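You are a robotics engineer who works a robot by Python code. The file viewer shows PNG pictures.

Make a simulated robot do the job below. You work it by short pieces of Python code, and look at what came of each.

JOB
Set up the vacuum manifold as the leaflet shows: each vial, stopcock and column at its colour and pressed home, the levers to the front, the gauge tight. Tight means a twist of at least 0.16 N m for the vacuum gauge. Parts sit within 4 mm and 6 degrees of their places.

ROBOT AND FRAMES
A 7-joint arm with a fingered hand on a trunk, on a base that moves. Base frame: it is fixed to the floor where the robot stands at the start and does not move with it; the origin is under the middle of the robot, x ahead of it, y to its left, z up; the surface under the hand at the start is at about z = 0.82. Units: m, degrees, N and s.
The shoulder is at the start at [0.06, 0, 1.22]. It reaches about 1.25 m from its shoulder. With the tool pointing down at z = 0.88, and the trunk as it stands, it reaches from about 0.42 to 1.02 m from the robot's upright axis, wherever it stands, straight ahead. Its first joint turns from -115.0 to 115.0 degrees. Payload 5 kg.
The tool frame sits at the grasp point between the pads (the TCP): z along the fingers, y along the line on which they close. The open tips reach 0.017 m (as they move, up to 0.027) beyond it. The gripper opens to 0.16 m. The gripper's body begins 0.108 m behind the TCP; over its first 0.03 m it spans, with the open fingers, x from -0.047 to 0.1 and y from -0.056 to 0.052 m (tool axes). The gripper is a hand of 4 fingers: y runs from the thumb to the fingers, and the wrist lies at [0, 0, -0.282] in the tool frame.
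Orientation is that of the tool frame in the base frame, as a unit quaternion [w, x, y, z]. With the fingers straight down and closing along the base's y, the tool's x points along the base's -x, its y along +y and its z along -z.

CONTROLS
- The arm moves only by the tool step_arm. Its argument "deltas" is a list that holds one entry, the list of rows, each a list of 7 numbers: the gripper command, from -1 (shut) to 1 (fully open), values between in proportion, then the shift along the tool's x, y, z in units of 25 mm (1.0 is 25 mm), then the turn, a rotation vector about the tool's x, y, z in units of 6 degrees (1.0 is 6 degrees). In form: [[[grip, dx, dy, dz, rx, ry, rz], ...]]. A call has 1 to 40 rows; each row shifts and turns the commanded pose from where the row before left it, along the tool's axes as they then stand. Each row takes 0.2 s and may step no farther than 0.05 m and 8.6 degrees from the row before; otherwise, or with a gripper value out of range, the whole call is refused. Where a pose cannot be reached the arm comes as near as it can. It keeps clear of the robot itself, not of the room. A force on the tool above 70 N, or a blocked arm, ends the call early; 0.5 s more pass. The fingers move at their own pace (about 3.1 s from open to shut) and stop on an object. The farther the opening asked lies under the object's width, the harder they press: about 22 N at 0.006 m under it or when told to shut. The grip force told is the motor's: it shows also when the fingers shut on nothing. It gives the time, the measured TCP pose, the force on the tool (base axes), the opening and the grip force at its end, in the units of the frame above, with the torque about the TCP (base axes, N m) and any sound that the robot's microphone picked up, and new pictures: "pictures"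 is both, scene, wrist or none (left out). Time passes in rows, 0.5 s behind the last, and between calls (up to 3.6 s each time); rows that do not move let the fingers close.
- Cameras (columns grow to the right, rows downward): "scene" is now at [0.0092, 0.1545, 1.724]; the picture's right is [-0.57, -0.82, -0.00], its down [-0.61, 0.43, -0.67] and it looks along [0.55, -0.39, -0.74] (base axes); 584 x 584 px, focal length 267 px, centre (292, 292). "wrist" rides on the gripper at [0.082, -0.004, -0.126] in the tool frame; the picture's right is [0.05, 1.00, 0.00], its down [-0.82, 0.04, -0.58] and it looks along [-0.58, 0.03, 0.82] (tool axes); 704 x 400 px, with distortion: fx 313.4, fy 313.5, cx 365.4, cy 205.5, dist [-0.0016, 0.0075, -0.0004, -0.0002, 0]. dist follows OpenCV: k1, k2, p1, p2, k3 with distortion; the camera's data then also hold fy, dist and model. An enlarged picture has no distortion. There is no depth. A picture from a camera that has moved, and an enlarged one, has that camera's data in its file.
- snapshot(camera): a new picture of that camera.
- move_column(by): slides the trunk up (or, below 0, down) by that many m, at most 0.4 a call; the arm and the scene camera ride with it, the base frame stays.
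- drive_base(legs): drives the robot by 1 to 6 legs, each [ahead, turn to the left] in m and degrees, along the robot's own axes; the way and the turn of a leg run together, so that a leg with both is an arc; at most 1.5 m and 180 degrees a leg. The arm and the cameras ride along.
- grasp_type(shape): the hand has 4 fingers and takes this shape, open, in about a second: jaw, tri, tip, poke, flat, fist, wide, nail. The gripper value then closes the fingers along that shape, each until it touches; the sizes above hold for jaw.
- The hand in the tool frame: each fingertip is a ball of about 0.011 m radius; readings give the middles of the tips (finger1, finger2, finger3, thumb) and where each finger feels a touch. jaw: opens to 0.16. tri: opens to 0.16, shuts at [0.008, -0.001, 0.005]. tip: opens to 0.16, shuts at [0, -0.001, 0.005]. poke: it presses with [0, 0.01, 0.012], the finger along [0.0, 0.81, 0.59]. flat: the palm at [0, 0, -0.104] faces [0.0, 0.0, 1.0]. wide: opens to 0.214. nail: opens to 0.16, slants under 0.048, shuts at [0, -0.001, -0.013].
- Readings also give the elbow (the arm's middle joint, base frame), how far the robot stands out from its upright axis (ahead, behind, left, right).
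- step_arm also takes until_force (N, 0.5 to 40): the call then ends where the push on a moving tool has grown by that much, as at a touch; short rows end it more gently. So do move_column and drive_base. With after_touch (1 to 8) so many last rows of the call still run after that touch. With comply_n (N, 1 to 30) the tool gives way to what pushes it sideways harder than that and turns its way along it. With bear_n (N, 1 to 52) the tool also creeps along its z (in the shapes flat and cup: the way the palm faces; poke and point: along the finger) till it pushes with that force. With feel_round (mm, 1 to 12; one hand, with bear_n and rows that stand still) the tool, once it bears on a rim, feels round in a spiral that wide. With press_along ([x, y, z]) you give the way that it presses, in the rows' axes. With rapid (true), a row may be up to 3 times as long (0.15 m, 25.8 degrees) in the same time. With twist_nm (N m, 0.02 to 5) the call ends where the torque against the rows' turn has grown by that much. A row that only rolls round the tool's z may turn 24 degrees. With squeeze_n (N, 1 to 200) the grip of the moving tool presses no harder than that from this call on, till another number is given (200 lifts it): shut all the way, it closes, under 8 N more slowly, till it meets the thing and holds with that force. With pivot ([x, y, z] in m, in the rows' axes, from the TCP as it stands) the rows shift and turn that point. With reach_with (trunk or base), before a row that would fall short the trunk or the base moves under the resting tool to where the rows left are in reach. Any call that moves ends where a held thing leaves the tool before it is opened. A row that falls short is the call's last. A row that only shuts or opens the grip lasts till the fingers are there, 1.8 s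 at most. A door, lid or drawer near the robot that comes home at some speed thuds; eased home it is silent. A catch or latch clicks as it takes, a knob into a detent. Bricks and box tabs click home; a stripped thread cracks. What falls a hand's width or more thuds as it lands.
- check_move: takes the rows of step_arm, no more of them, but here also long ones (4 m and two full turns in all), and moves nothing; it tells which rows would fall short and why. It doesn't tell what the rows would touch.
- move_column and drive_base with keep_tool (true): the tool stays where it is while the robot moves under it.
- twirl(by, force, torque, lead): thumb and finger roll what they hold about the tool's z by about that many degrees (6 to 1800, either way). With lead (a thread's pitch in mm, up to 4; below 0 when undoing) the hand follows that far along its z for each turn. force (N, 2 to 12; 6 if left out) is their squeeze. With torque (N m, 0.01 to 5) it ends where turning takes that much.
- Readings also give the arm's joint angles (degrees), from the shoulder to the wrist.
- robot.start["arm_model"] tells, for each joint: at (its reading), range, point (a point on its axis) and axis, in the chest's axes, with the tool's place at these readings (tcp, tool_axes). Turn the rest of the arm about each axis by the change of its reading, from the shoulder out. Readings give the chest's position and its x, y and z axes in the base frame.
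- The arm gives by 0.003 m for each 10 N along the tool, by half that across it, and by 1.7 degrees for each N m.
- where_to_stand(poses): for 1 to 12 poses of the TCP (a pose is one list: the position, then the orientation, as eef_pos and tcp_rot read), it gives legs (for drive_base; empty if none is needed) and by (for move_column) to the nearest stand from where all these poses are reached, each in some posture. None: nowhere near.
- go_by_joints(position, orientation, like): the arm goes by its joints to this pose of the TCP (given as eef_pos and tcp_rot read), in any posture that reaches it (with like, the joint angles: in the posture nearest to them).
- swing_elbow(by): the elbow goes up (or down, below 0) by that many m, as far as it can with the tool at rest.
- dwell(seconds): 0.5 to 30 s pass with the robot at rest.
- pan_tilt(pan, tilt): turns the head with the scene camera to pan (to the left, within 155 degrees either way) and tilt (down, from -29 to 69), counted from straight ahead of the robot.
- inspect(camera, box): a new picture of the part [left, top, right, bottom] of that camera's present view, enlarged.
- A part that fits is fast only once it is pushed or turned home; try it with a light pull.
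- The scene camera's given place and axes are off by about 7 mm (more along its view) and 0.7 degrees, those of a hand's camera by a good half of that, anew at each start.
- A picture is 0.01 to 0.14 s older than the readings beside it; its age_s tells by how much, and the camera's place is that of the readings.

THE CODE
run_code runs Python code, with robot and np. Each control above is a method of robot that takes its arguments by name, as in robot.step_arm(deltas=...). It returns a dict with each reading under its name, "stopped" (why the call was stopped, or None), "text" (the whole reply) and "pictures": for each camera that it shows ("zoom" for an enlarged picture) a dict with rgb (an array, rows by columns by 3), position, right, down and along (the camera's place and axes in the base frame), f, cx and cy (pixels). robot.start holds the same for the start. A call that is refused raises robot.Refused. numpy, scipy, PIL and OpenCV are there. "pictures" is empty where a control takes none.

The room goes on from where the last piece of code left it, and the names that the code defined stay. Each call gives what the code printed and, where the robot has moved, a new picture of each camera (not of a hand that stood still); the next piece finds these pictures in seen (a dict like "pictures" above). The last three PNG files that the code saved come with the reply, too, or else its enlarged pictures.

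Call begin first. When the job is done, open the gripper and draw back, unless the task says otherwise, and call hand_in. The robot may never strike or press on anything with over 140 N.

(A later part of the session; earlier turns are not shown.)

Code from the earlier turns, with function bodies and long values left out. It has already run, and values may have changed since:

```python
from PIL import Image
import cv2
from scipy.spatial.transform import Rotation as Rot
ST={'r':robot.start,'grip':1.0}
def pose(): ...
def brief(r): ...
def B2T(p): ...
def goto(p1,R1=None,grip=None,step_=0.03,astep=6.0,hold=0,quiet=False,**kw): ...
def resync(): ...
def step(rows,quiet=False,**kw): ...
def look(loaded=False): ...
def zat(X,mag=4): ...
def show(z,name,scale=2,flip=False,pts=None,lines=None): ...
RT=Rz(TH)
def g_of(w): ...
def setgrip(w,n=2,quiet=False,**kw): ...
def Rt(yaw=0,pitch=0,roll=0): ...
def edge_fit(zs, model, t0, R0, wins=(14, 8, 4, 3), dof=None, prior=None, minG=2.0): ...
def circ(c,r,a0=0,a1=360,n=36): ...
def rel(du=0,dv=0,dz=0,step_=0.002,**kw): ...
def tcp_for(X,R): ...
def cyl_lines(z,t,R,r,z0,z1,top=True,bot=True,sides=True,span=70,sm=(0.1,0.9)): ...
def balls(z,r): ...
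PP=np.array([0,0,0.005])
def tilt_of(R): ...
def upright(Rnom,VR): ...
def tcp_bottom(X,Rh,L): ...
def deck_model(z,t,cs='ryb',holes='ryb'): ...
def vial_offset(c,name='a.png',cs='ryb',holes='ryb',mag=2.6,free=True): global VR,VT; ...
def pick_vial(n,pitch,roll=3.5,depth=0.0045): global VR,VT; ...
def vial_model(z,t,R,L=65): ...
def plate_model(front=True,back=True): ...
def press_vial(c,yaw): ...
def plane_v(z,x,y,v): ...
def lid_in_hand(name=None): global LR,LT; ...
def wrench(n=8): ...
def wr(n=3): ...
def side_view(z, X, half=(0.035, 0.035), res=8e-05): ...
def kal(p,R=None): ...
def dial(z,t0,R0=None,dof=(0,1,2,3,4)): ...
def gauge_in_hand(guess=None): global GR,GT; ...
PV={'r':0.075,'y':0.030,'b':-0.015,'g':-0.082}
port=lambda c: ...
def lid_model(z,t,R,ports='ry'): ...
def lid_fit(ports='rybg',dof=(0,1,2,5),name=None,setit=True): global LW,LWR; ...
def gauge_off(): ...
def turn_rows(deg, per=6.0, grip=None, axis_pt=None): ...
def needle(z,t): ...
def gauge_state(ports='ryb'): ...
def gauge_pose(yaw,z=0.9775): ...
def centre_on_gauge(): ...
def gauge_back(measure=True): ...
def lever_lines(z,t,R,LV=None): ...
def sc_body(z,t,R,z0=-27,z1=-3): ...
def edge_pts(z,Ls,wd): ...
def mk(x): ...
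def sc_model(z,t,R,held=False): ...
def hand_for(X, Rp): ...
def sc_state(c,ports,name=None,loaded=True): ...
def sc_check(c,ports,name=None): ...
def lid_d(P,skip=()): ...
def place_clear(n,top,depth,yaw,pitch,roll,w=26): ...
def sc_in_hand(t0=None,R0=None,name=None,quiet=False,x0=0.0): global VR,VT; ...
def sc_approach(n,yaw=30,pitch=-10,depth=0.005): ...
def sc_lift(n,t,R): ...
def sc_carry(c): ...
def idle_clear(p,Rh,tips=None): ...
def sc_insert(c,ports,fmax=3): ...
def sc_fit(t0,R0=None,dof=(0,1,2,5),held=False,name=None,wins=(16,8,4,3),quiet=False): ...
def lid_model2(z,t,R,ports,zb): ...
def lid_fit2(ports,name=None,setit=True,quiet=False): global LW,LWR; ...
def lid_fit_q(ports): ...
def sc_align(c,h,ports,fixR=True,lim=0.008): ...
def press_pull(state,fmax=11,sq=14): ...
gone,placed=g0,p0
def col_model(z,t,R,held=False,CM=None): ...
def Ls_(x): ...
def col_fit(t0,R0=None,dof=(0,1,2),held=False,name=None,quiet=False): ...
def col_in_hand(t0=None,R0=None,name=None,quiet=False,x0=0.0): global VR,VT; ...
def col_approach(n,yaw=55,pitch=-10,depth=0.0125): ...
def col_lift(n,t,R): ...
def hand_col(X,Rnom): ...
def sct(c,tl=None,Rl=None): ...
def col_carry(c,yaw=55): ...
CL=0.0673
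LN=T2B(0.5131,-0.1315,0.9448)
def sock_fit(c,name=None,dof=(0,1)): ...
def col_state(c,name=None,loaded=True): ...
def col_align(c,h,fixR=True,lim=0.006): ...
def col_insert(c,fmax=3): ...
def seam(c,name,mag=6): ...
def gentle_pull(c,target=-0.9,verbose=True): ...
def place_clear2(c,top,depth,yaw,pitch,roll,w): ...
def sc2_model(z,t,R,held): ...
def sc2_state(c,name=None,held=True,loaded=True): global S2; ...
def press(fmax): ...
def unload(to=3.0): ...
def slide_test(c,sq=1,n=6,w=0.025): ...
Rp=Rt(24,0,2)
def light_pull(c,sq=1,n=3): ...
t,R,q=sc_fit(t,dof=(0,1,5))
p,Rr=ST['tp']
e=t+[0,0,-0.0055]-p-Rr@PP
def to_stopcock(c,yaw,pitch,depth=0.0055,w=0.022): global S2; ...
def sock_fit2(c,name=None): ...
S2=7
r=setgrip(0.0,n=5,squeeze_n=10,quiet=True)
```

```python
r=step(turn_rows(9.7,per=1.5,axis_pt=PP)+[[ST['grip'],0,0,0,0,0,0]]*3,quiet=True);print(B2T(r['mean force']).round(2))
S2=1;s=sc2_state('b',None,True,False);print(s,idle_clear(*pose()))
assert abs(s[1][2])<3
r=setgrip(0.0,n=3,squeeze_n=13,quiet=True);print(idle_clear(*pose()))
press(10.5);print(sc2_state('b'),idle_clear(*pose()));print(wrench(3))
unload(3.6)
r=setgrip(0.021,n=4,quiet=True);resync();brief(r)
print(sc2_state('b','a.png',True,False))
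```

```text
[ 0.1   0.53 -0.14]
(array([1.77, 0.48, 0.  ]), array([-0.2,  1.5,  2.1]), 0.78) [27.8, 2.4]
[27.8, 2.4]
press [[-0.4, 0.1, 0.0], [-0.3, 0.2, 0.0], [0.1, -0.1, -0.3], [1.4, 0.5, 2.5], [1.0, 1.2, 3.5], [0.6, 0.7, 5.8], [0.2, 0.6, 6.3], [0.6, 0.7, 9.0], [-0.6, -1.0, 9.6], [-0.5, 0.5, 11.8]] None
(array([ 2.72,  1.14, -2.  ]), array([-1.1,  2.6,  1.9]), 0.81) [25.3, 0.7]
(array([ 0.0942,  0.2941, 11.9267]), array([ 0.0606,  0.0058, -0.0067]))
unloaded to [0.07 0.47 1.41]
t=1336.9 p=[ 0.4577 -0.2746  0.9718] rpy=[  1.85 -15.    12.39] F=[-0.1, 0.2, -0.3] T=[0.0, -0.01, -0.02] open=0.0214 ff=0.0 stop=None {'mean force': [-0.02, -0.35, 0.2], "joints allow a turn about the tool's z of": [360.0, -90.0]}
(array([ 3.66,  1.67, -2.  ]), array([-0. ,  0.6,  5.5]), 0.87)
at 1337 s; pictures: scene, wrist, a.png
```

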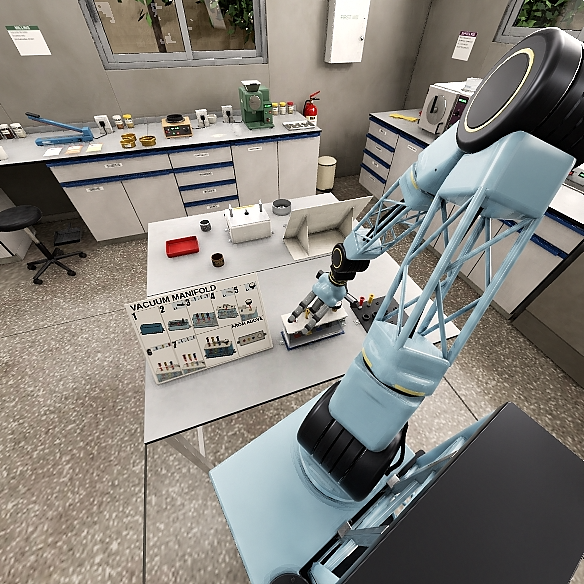

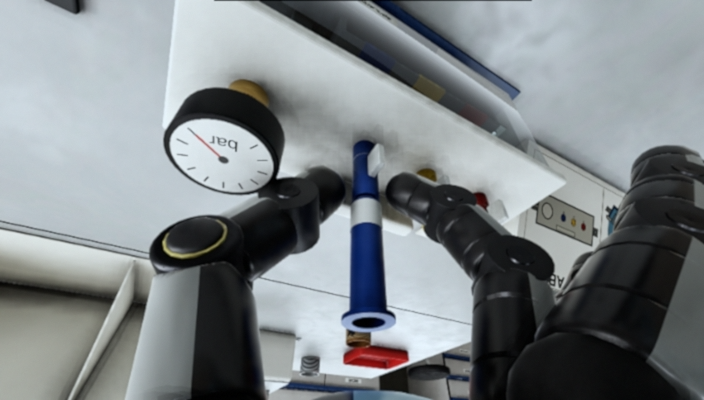

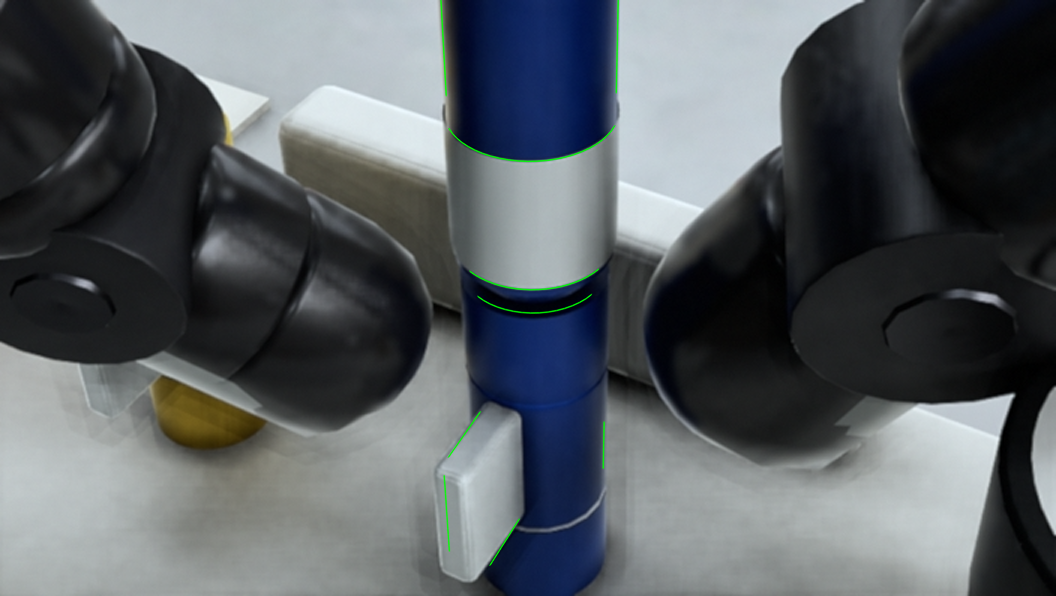

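```python
rel(dz=1.5,hold=2,quiet=True)
light_pull('b',sq=1,n=4)
```

```text
open 0.0118 ff 0.9 [-0.51  0.4  -0.33] [None, [0.001, 0.0072, 0.0057], None, None]
[[0.0, -0.4, 0.1], [0.1, 0.2, -0.4], [-0.1, 0.1, -0.5], [-0.1, 0.3, -0.6]] [-0.19  0.39 -0.7 ]
at 1350 s; pictures: scene, wrist, a.png
```

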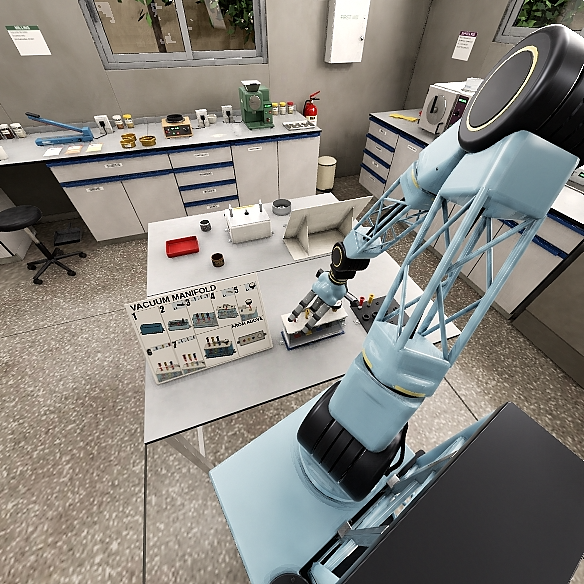

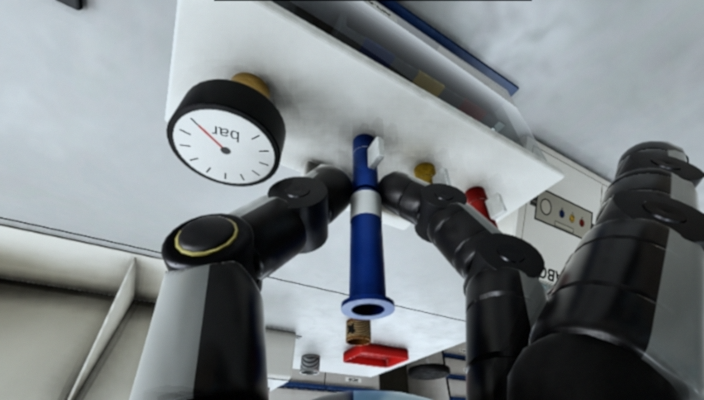

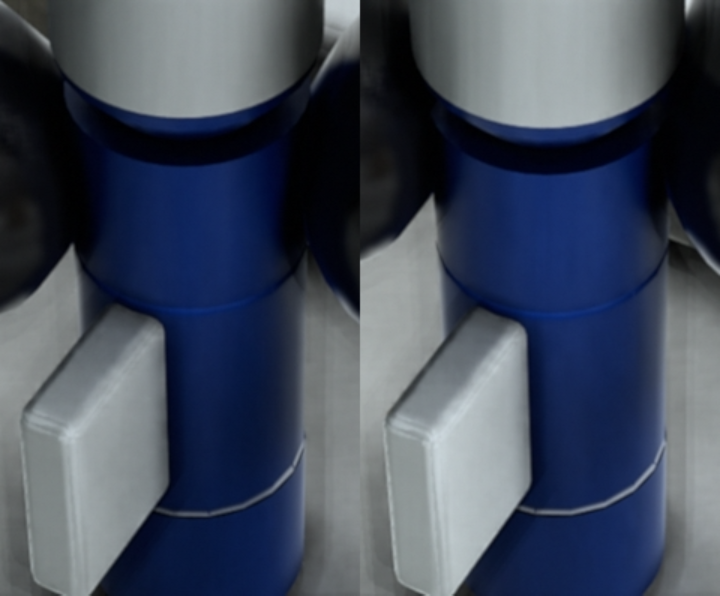

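```python
def leave(c,yaw=40,pitch=-10):
    r=setgrip(0.024,n=4,quiet=True,squeeze_n=10);resync();X=LN+RT@[0,PV[c],0.029]
    R0=ST['cR'];r=goto(tcp_for(X+[0,0,0.02],R0),R0,step_=0.003,quiet=True,until_force=2.5);assert not r['stopped']
    Rq=Rt(yaw,pitch,2)
    r=goto(tcp_for(X+[0,0,0.04],Rq),Rq,grip=g_of(0.033),step_=0.003,astep=3,hold=2,quiet=True,until_force=2.5);assert not r['stopped']
    r=goto(tcp_for(X+[0,0,0.082],Rq),Rq,step_=0.004,hold=3,quiet=True,until_force=2.5);assert not r['stopped']
def stack_check(c,name=None):
    look();t0=LN+RT@[0,PV[c],0.029];z=zat(t0+[0,0,-0.018],6)
    d=RT.T@(z['position']-t0);az=np.degrees(np.arctan2(d[1],d[0]));s=1 if np.sin(np.radians(az-180))>0 else -1
    Ms=cyl_lines(z,t0,RT,7,-38,-3,top=False,bot=False,sm=(0,1))[(s+1)//2:(s+1)//2+1]+cyl_lines(z,t0,RT,7,-10,-3,top=False,bot=False,sm=(0,1))[(1-s)//2:(1-s)//2+1]+[circ((0,0,-40),7,az,az+s*75,24),circ((0,0,0),7,az-60,az+60,16)]
    t,R,q=edge_fit(z,Ms,t0,RT,wins=(14,8,4,3),dof=[0,1])
    t2,R2,q2=edge_fit(z,lever_lines(z,t,RT),t,RT,wins=(14,8,4,3),dof=[5],minG=1.0)
    if name: show(z,name,1.5,True,lines=[t+L@R.T for L in Ms]+[t+L@R2.T for L in lever_lines(z,t,RT)])
    tc,Rc,qc=col_fit(t+[0,0,0.06],dof=(0,1,2,3,4),quiet=True)
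    print(c,'stopcock',(B2T(t-t0)*1000).round(1),np.round(q,2),'lever',Rot.from_matrix(RT.T@R2).as_euler('xyz',degrees=True)[2].round(1),np.round(q2,2),'| column over it',(B2T(tc-t)*1000).round(1),'tilt',tilt_of(Rc),np.round(qc,2))
leave('b');stack_check('b','a.png')
```

```text
b stopcock [ 0.6 -0.5  0. ] [ 0.47  0.78 59.  ] lever 1.0 [ 0.27  1.   40.  ] | column over it [ 0.5  0.5 59.7] tilt [0.16 0.21] [  0.21   0.88 155.  ]
at 1360 s; pictures: scene, wrist, a.png
```

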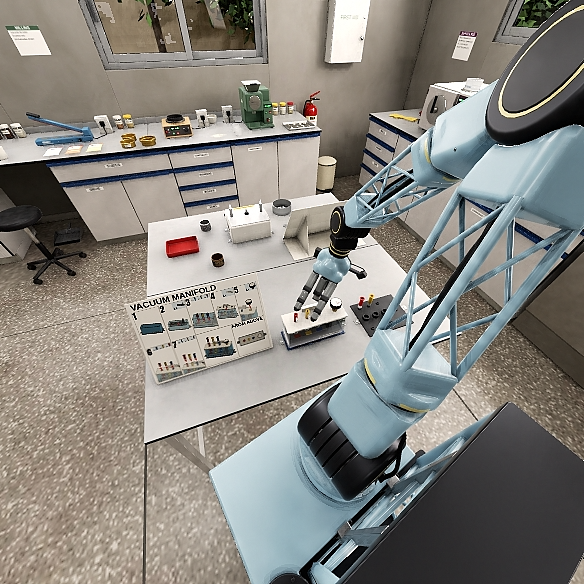

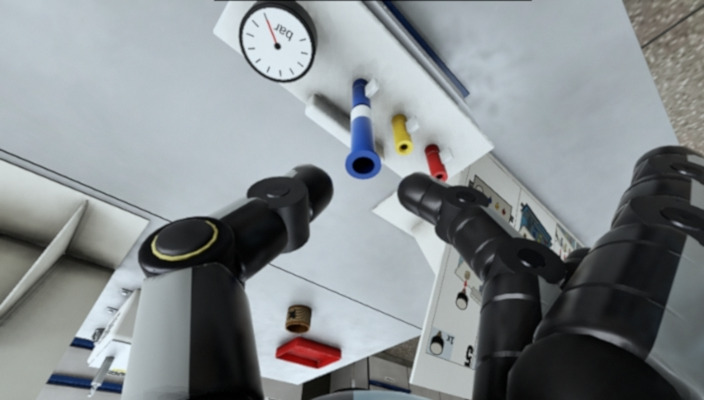

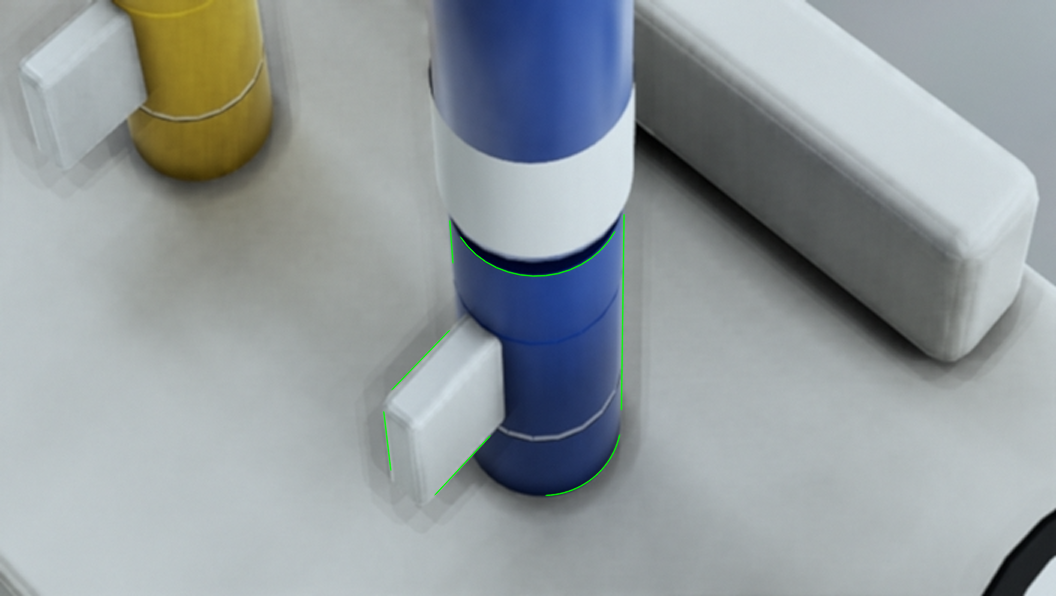

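```python
def col_carry(c,yaw=55):
    rel(dz=(1.125-ST['cp'][2])*1000,step_=0.02,quiet=True)
    p,Rh=hand_col(LN+RT@[0,PV[c],0.029+CL+0.02],Rt(yaw,-10,2))
    goto(p*[1,1,0]+[0,0,1.125],Rh,step_=0.025,quiet=True,hold=1)
    r=goto(p,Rh,step_=0.008,hold=3,until_force=3)
    look();t,R=col_in_hand(name='a.png');return t,R
t,R=col_approach('cy');col_lift('cy',t,R)
assert ST['r']['finger_force']>5
t,R=col_carry('y')
col_align('y',0.008);col_align('y',0.003,False,0.003)
print(col_state('y','a.png',False))
```

```text
col [ 559.2 -411.7  895.6] [0. 0. 0.] [  0.23   0.98 162.  ]
col [ 558.5 -411.9  895.3] [0. 0. 0.] [  0.23   0.95 162.  ]
err tool [ 0.6  -0.6   0.16]
col [ 558.5 -412.   895.3] [0. 0. 0.] [  0.22   0.95 162.  ]
err tool [ 0.48 -0.41  0.02]
col [ 559.3 -411.8  895.6] [0. 0. 0.] [  0.24   0.97 162.  ]
err tool [-0.69  0.04  0.02]
t=1371.8 p=[ 0.4331 -0.5426  0.8877] rpy=[ 2.15 -9.93 39.74] F=[-0.9, 0.1, 0.1] T=[0.02, 0.01, -0.04] open=0.0113 ff=9.9 stop=None {'mean force': [-0.12, 0.04, 0.17], 'touch': [None, [-0.0014, 0.0086, 0.0068], None, [-0.0001, -0.0067, 0.0038]], "joints allow a turn about the tool's z of": [360.0, -30.0]}
col [ 558.7 -411.3  896.5] [-0.64 -0.67 -0.  ] [  0.23   0.96 162.  ]
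  in tool [-3.09  1.57 -8.13] x at pinch -0.74
t=1375.2 p=[ 0.4349 -0.5425  0.9097] rpy=[ 2.15 -9.93 39.74] F=[-0.5, 0.4, 0.1] T=[-0.01, -0.01, -0.02] open=0.0113 ff=10.1 stop=None {'mean force': [0.15, -0.07, 0.07], 'touch': [None, [-0.0013, 0.0075, 0.006], None, [0.0002, -0.0073, 0.0045]], "joints allow a turn about the tool's z of": [360.0, -30.0]}
col [ 559.3 -410.6  918. ] [-0.64 -0.64  0.  ] [  0.13   0.93 160.  ]
  in tool [-3.15  1.59 -8.07] x at pinch -0.81
t=1384.6 p=[ 0.4683 -0.2329  1.0521] rpy=[  2.55 -10.09  40.17] F=[-0.3, 0.2, -0.3] T=[0.01, 0.01, 0.02] open=0.011 ff=10.0 stop=None {'mean force': [-0.1, -0.02, -0.13], 'touch': [None, [-0.0014, 0.0079, 0.0058], None, [0.0003, -0.0069, 0.0049]], "joints allow a turn about the tool's z of": [360.0, -70.0]}
col [ 512.5 -101.6 1060.7] [-0.78 -0.67  0.33] [  0.25   0.93 151.  ]
  in tool [-3.43  1.84 -7.79] x at pinch -1.09
col [ 512.5 -101.7 1060.7] [-0.77 -0.67  0.33] [  0.25   0.92 150.  ]
  in tool [-3.41  1.83 -7.81] x at pinch -1.07
  tip-hole [ 0.19 -0.66 19.6 ] [ 0.3   0.78 83.  ]
col [ 513.1 -101.7 1048.7] [0.35 0.04 0.26] [  0.28   0.86 155.  ]
  in tool [-3.45  1.82 -7.73] x at pinch -1.18
  tip-hole [-0.22  1.12  7.57] [ 0.29  0.67 86.  ]
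(array([ 0.32, -0.45,  3.52]), array([ 0. , -0.3]), array([-3.44,  1.83, -7.76]), 0.75)
at 1387 s; pictures: scene, wrist, a.png, b.png
```

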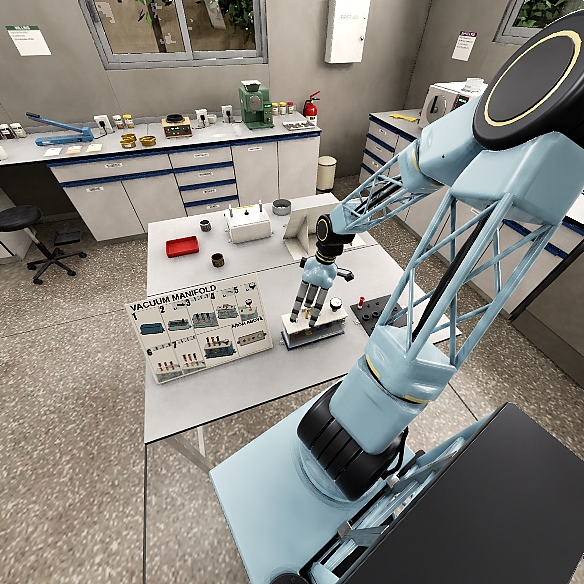

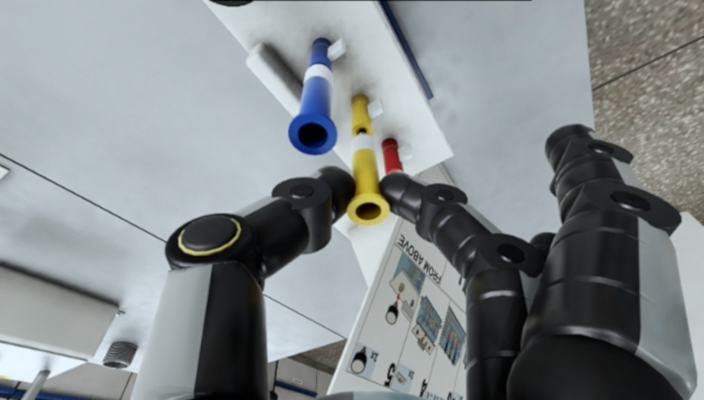

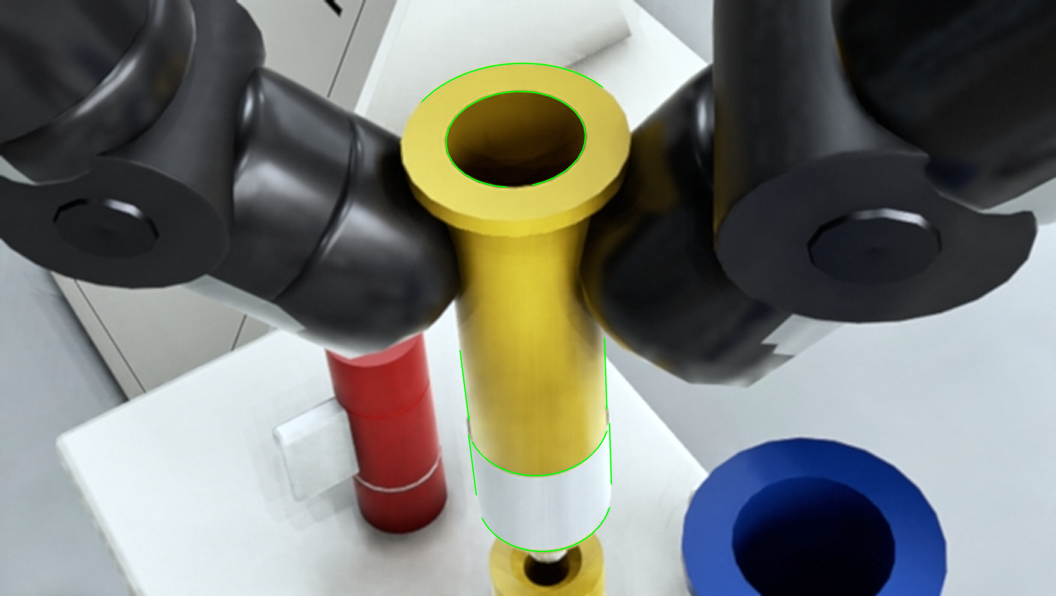

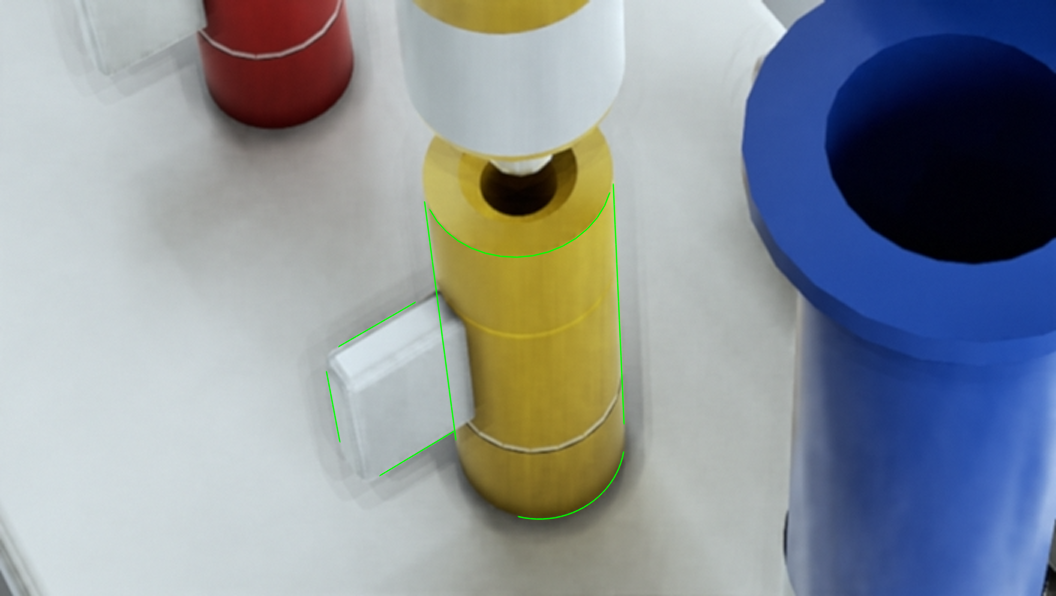

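```python
def sock_fit(c,name=None,dof=(0,1)):
    t0=LN+RT@[0,PV[c],0.029];z=zat(t0+[0,0,-0.018],6)
    d=RT.T@(z['position']-t0);az=np.degrees(np.arctan2(d[1],d[0]))
    M=cyl_lines(z,t0,RT,7,-38,-2,top=False,bot=False,sm=(0,1))+[circ((0,0,-40),7,az-20,az+75,24),circ((0,0,0),7,az-70,az+70,16)]+lever_lines(z,t0,RT)
    t,R,q=edge_fit(z,M,t0,RT,wins=(14,8,4,3),dof=[0,1])
    if name: show(z,name,1.5,True,lines=[t+L@R.T for L in M])
    assert np.linalg.norm(t-t0)<0.003 and q[1]>0.5,('sock',B2T(t-t0)*1000,q)
    return t,q
r=setgrip(0.0,n=4,squeeze_n=16,quiet=True)
s=col_insert('y');print(s)
assert s[0][2]<-6 and np.hypot(*s[1])<2.5
press(13);print(col_state('y','a.png'),wrench(2)[0].round(2))
unload(4.0)
r=setgrip(0.028,n=4,quiet=True);resync();brief(r)
placed.add('cy')
for yaw in (28,30,35,40):
    print(yaw,[(pitch,place_clear2('y',29,8,yaw,pitch,2,11)[0],place_clear2('y',29,5,yaw,pitch,2,21)) for pitch in (0,5,10,15)])
```

```text
(array([0.28, 0.06, 4.01]), array([-0.8,  0.4]), array([-3.44,  2.31, -8.18]), 0.71)
0 [-0.01 -0.05 -0.46] [ 0.37 -0.11  2.22] [-0.8  0.5] [-3.46  2.31 -8.16] 0.75 None
1 [ 0.22  0.04 -0.45] [ 0.59 -0.26  0.54] [-0.7  0.5] [-3.45  2.31 -8.18] 0.75 None
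2 [ 0.32 -0.1  -0.24] [ 0.57 -0.44 -0.51] [-0.8  0.5] [-3.42  2.31 -8.23] 0.73 None
3 [ 0.16 -0.03 -0.08] [ 0.73 -0.3  -2.17] [-0.8  0.5] [-3.45  2.31 -8.19] 0.79 None
4 [-0.17  0.4  -0.02] [ 0.55  0.01 -3.53] [-0.4 -0.2] [-3.36  1.9  -8.12] 0.68 None
5 [-0.29  0.1  -0.04] [ 0.52  0.01 -4.86] [-0.2 -0.4] [-3.37  1.7  -8.06] 0.76 None
6 [ 0.23  0.01 -0.39] [ 0.06  0.33 -7.51] [-0.3 -0.3] [-3.39  1.74 -8.03] 0.76 None
7 [0.28 0.27 1.36] [ 0.21  0.32 -7.69] [-0.4 -0.4] [-3.4   1.74 -8.13] 0.52 None
8 [ 0.06 -0.36  3.5 ] [ 0.26  0.36 -7.76] [-0.2 -0. ] [-3.5   1.74 -8.3 ] 0.57 None
(array([ 0.26,  0.36, -7.76]), array([-0.2, -0. ]), array([-3.5 ,  1.74, -8.3 ]), 0.57)
press [[0.3, 0.1, 5.7], [0.4, 0.3, 6.0], [-0.1, -0.3, 8.2], [0.1, 0.2, 8.4], [0.1, -0.6, 11.3], [-0.1, -0.2, 11.8], [-0.2, 0.0, 14.4]] None
(array([ 0.36,  0.41, -8.02]), array([ 0.3, -0.1]), array([-3.63,  1.79, -9.32]), 0.64) [-0.05  0.1  14.24]
unloaded to [-0.05 -0.08  3.57]
t=1414.2 p=[ 0.4705 -0.2326  1.0229] rpy=[  3.85 -10.3   39.84] F=[0.3, 0.0, -0.8] T=[0.0, -0.01, 0.0] open=0.0294 ff=0.1 stop=None {'mean force': [0.14, -0.49, 0.29], "joints allow a turn about the tool's z of": [360.0, -70.0]}
28 [(0, -0.1, (0.9, [0.0, -40.0, -23.0])), (5, 3.4, (3.2, [0.0, -38.0, -21.0])), (10, 3.4, (3.5, [0.0, 33.0, -6.0])), (15, 2.2, (2.5, [0.0, 33.0, -6.0]))]
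30 [(0, 1.4, (2.3, [0.0, -40.0, -23.0])), (5, 4.8, (4.5, [0.0, -38.0, -21.0])), (10, 4.4, (4.5, [0.0, 33.0, -6.0])), (15, 3.1, (3.5, [0.0, 33.0, -6.0]))]
35 [(0, 5.2, (5.7, [0.0, -38.0, -21.0])), (5, 7.6, (6.9, [0.0, -22.0, 4.0])), (10, 6.9, (6.9, [0.0, -22.0, 4.0])), (15, 5.6, (6.1, [0.0, 33.0, -6.0]))]
40 [(0, 6.6, (5.8, [0.0, -22.0, 4.0])), (5, 6.6, (5.8, [0.0, -22.0, 4.0])), (10, 6.6, (5.8, [0.0, -22.0, 4.0])), (15, 6.6, (5.8, [0.0, -22.0, 4.0]))]
at 1414 s; pictures: scene, wrist, a.png, b.png
```

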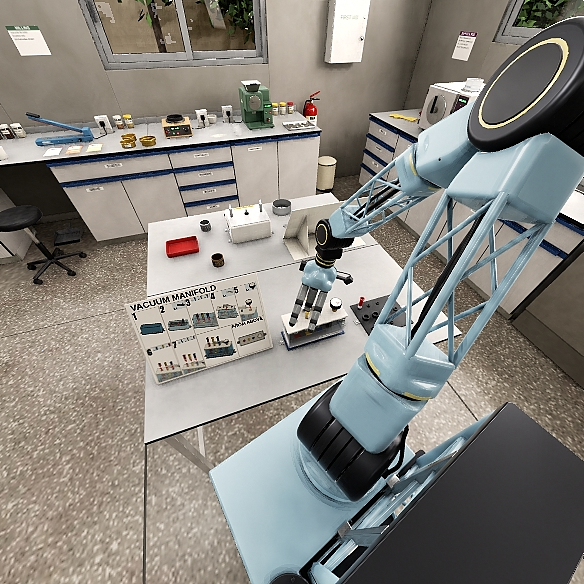

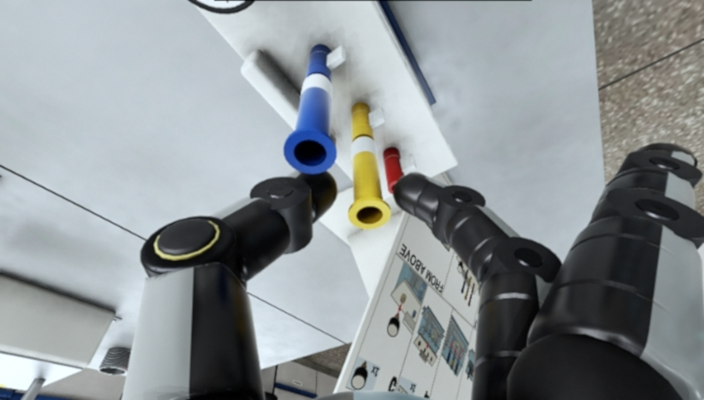

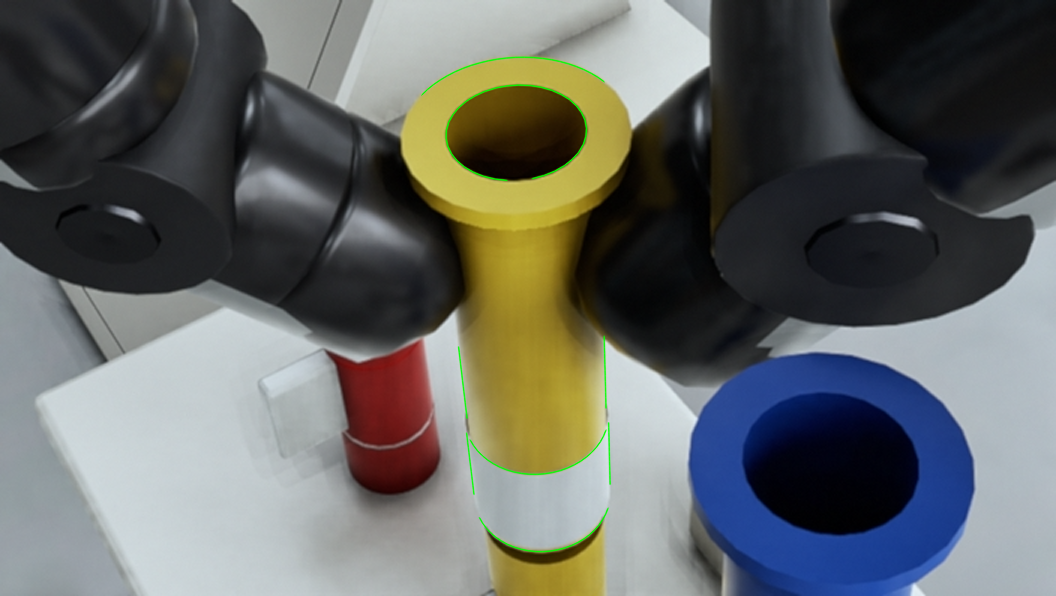

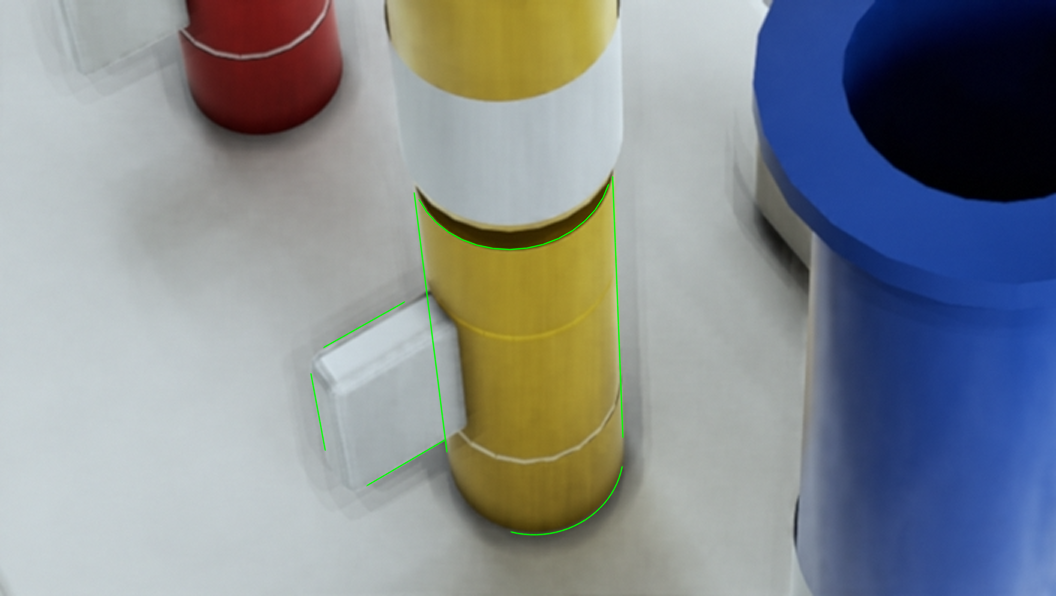

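```python
def path_clear(c,way):
    out=[]
    for a,b in zip(way[:-1],way[1:]):
        m=1e9
        for s in np.linspace(0,1,9):
            h,yaw,pitch,w=np.array(a)*(1-s)+np.array(b)*s
            m=min(m,place_clear2(c,29,-h,yaw,pitch,2,w)[0])
        out.append(m)
    return out
def run_way(c,way,X=None):
    X=LN+RT@[0,PV[c],0.029] if X is None else X
    for h,yaw,pitch,w in way:
        Rp=Rt(yaw,pitch,2);r=goto(tcp_for(X+[0,0,h/1000],Rp),Rp,grip=g_of(w/1000),step_=0.003,astep=2.5,hold=2,quiet=True,until_force=2.2);assert not r['stopped'],r['stopped']
    return r
wayd=[(46,55,-10,29),(40,55,6,26),(14,50,6,25),(8,36,6,23),(-6,36,6,22)]
print(path_clear('y',wayd))
run_way('y',wayd[1:3]);look();ts,q=sock_fit2('y');print(B2T(ts-LN)*1000,q)
p,Rr=ST['tp'];X=ts+(ST['cp']-p)*[1,1,0]
run_way('y',wayd[3:],X)
for i in range(2):
    look();ts,q=sock_fit2('y','a.png');p,Rr=ST['tp'];e=ts+[0,0,-0.006]-p-Rr@PP;print('err tool',(Rr.T@e*1000).round(2),np.round(q,2))
    if np.linalg.norm(e[:2])<0.0007: break
    goto(ST['cp']+e*[0.8,0.8,0],hold=2,quiet=True)
```

```text
[13.1, 15.9, 8.6, 5.8]
[ 0.6557 30.2137 29.    ] (0.7852433231234318, 0.5849056603773585, 53)
err tool [0.26 1.02 0.06] [ 0.52  0.63 57.  ]
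err tool [ 0.59 -0.28 -0.22] [ 0.7   0.68 60.  ]
at 1423 s; pictures: scene, wrist, a.png
```

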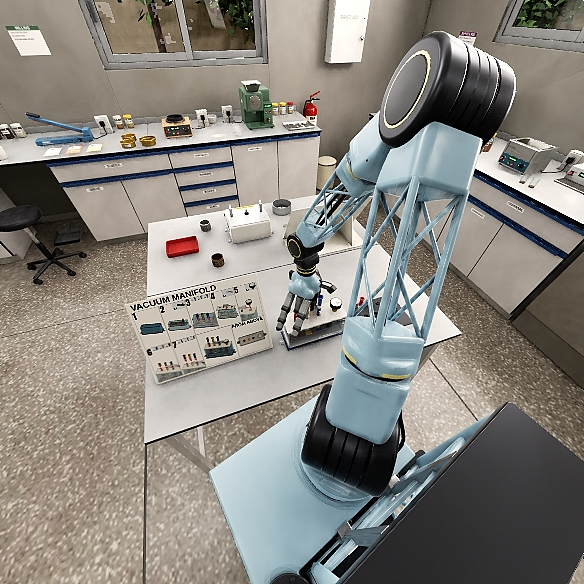

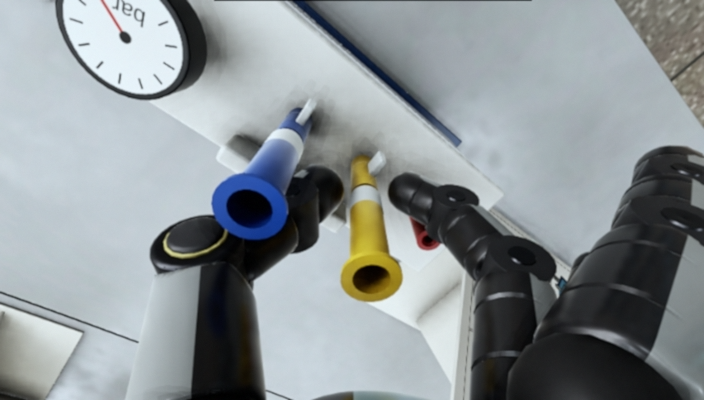

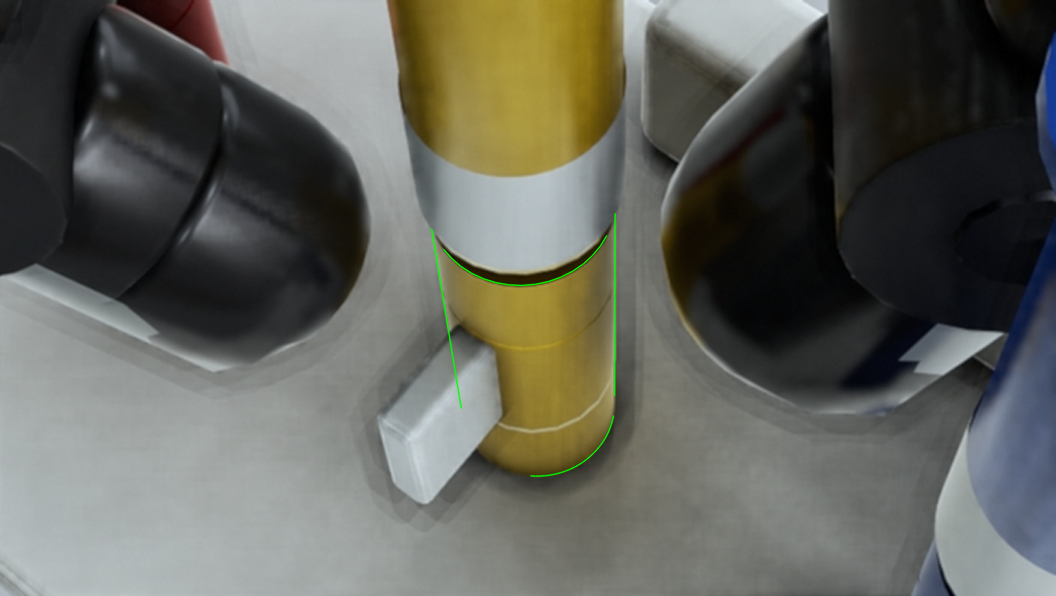

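```python
light_pull('y',sq=1,n=3)
```

```text
open 0.0117 ff 0.9 [ 0.16 -0.29 -0.33] [None, [0.0022, 0.0068, 0.0067], None, [-0.0018, -0.0052, 0.0046]]
[[0.0, -0.1, 0.0], [0.1, -0.1, -0.2], [-0.1, -0.3, -0.5]] [ 0.13 -0.13 -0.24]
at 1434 s; pictures: scene, wrist, a.png
```

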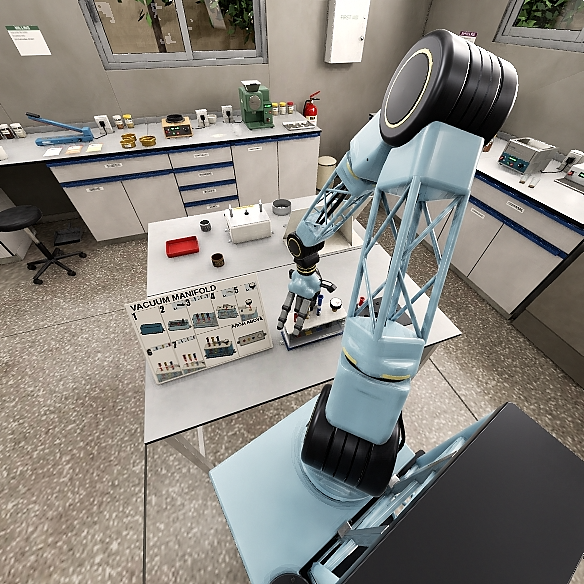

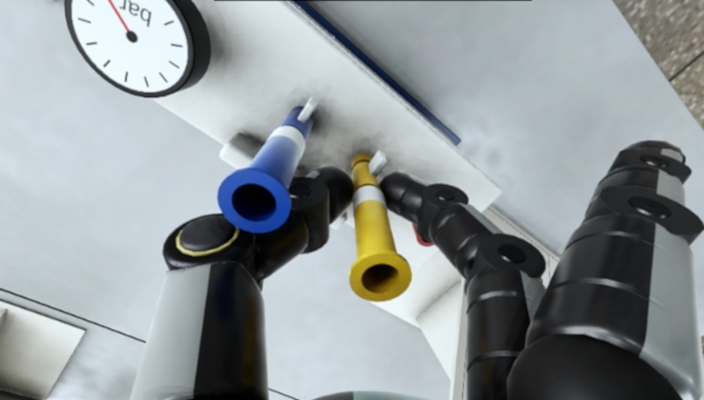

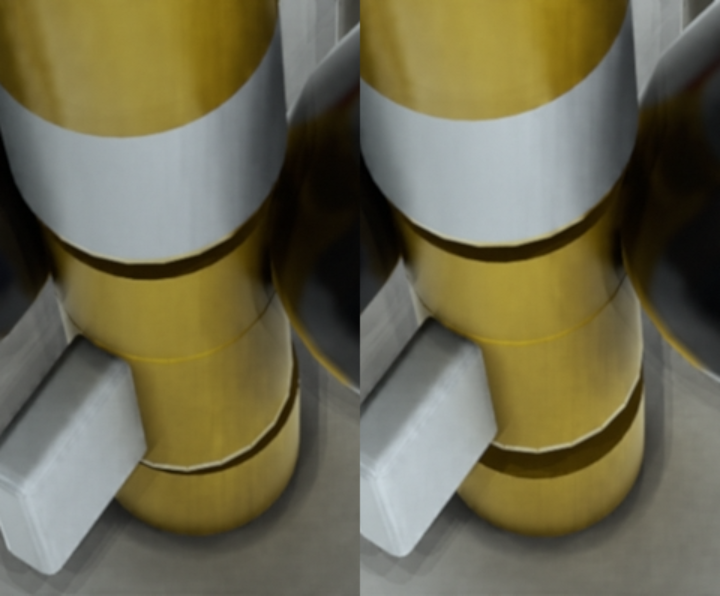

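```python
for i in range(10):
    r=rel(dz=-0.7,step_=0.0005,hold=4,quiet=True);f=B2T(r['mean force'])
    if f[2]>0.45 or i>=5: break
print(i,f.round(2));look();ims=[seam('y',None)]
r=setgrip(0.023,n=4,quiet=True,squeeze_n=10);resync()
run_way('y',[(8,38,6,24),(14,50,4,25),(34,55,-5,26)])
look();X=LN+RT@[0,PV['y'],0.029];t,R,q=col_fit(X+[0,0,0.06],dof=(0,1,3,4),held=True);p,Rr=ST['tp'];e=t+R@[0,0,-0.026]-p-Rr@PP;print(Rr.T@e*1000)
if 0.0006<np.linalg.norm(e[:2])<0.004: goto(ST['cp']+e*[0.8,0.8,0],hold=2,quiet=True)
light_pull('y',sq=3,n=3)
```

```text
5 [ 0.07  0.07 -0.22]
col [ 513.  -101.5 1033.8] [-0.03  0.1  -0.  ] [  0.25   0.87 159.  ]
[ 0.2206 -0.0886 -1.0755]
open 0.0117 ff 3.0 [ 0.04 -0.16 -0.29] [None, [-0.0006, 0.0073, 0.0066], None, [0.0008, -0.0076, 0.0041]]
[[-0.1, -0.3, 0.0], [-0.2, 0.1, -0.1], [-0.1, 0.0, -0.1]] [-0.12 -0.   -0.03]
at 1459 s; pictures: scene, wrist, a.png
```

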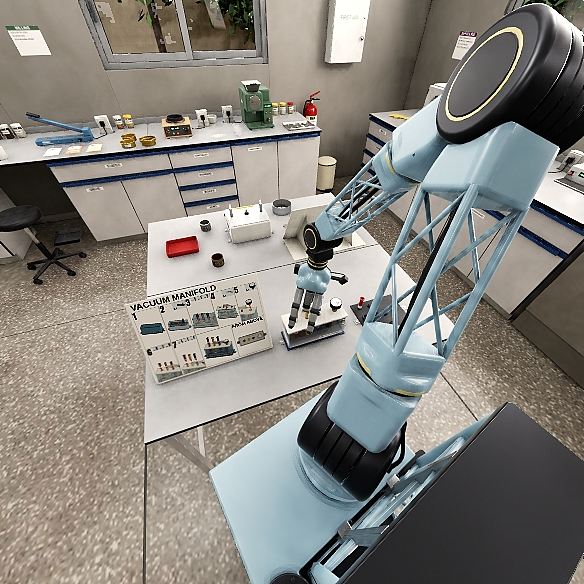

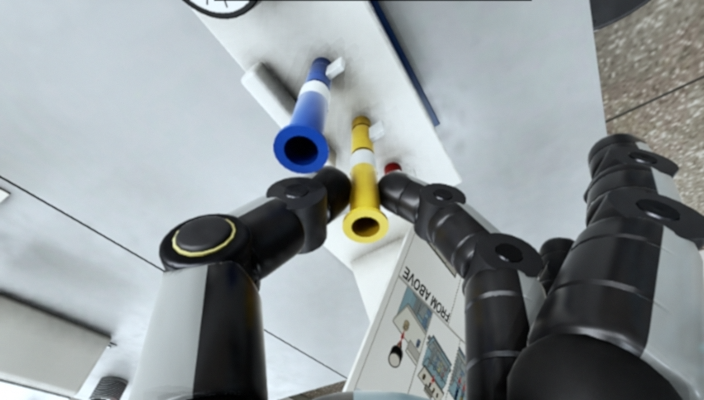

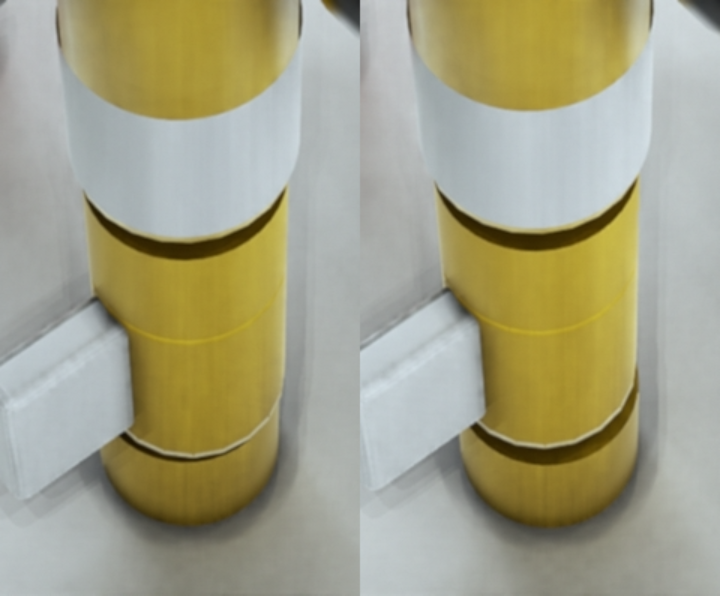

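```python
def set_down(fmin=0.8,n=10):
    for i in range(n):
        r=rel(dz=-0.7,step_=0.0005,hold=4,quiet=True);f=B2T(r['mean force'])
        if f[2]>fmin: break
    print('down',i,f.round(2))
set_down()
r=setgrip(0.025,n=4,quiet=True,squeeze_n=10);resync()
way=[(34,55,-5,25),(14,50,6,25),(6,34,7,23),(-5.5,32,7,21)];print(path_clear('y',way))
def descend(c,way):
    run_way(c,way[1:2]);look();ts,q=sock_fit2(c)
    p,Rr=ST['tp'];X=ts+(ST['cp']-p)*[1,1,0]
    run_way(c,way[2:],X)
    for i in range(2):
        look();ts,q=sock_fit2(c);p,Rr=ST['tp'];e=ts+[0,0,way[-1][0]/1000]-p-Rr@PP;print('err tool',(Rr.T@e*1000).round(2),np.round(q,2))
        if np.linalg.norm(e[:2])<0.0007: break
        goto(ST['cp']+e*[0.8,0.8,0],hold=2,quiet=True)
def lever_yaw(c,name=None,y0=0,loaded=False):
    look(loaded);t0=LN+RT@[0,PV[c],0.029];z=zat(t0+[0,0,-0.018],5);R0=RT@Rot.from_euler('z',y0,degrees=True).as_matrix()
    d=RT.T@(z['position']-t0);az=np.degrees(np.arctan2(d[1],d[0]));s=1 if np.sin(np.radians(az-180))>0 else -1
    Ms=cyl_lines(z,t0,RT,7,-38,-23,top=False,bot=False,sm=(0,1))[(s+1)//2:(s+1)//2+1]+[circ((0,0,-40),7,az,az+s*75,24),circ((0,0,0),7,az-50,az+50,16)]
    t,R,q=edge_fit(z,Ms,t0,RT,wins=(14,8,4,3),dof=[0,1])
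    t2,R2,q2=edge_fit(z,lever_lines(z,t,R0),t,R0,wins=(16,10,5,3),dof=[5],minG=1.0)
    if name: show(z,name,1.5,True,lines=[t+L@R.T for L in Ms]+[t+L@R2.T for L in lever_lines(z,t,R2)])
    return Rot.from_matrix(RT.T@R2).as_euler('xyz',degrees=True)[2].round(1),np.round(q,2),np.round(q2,2)
descend('y',way);print(lever_yaw('y'))
r=setgrip(0.0,n=5,squeeze_n=12,quiet=True);brief(r)
print(lever_yaw('y','a.png',3))
```

```text
down 7 [-0.43 -0.14  2.68]
[14.3, 7.7, 5.9]
err tool [ 0.6  -0.03 -0.32] [ 0.6   0.58 53.  ]
(np.float64(6.1), array([ 0.52,  0.55, 53.  ]), array([ 0.5 ,  0.88, 17.  ]))
t=1480.2 p=[ 0.4707 -0.2297  0.9719] rpy=[ 1.97  6.89 17.17] F=[1.3, -0.4, -0.2] T=[0.02, 0.03, 0.01] open=0.0095 ff=12.4 stop=None {'mean force': [-0.01, 0.0, 0.17], 'touch': [None, [-0.0001, 0.0069, 0.0046], None, [-0.0001, -0.0056, 0.0048]], "joints allow a turn about the tool's z of": [360.0, -100.0]}
(np.float64(7.3), array([ 0.47,  0.74, 46.  ]), array([ 0.51,  0.64, 36.  ]))
at 1480 s; pictures: scene, wrist, a.png
```

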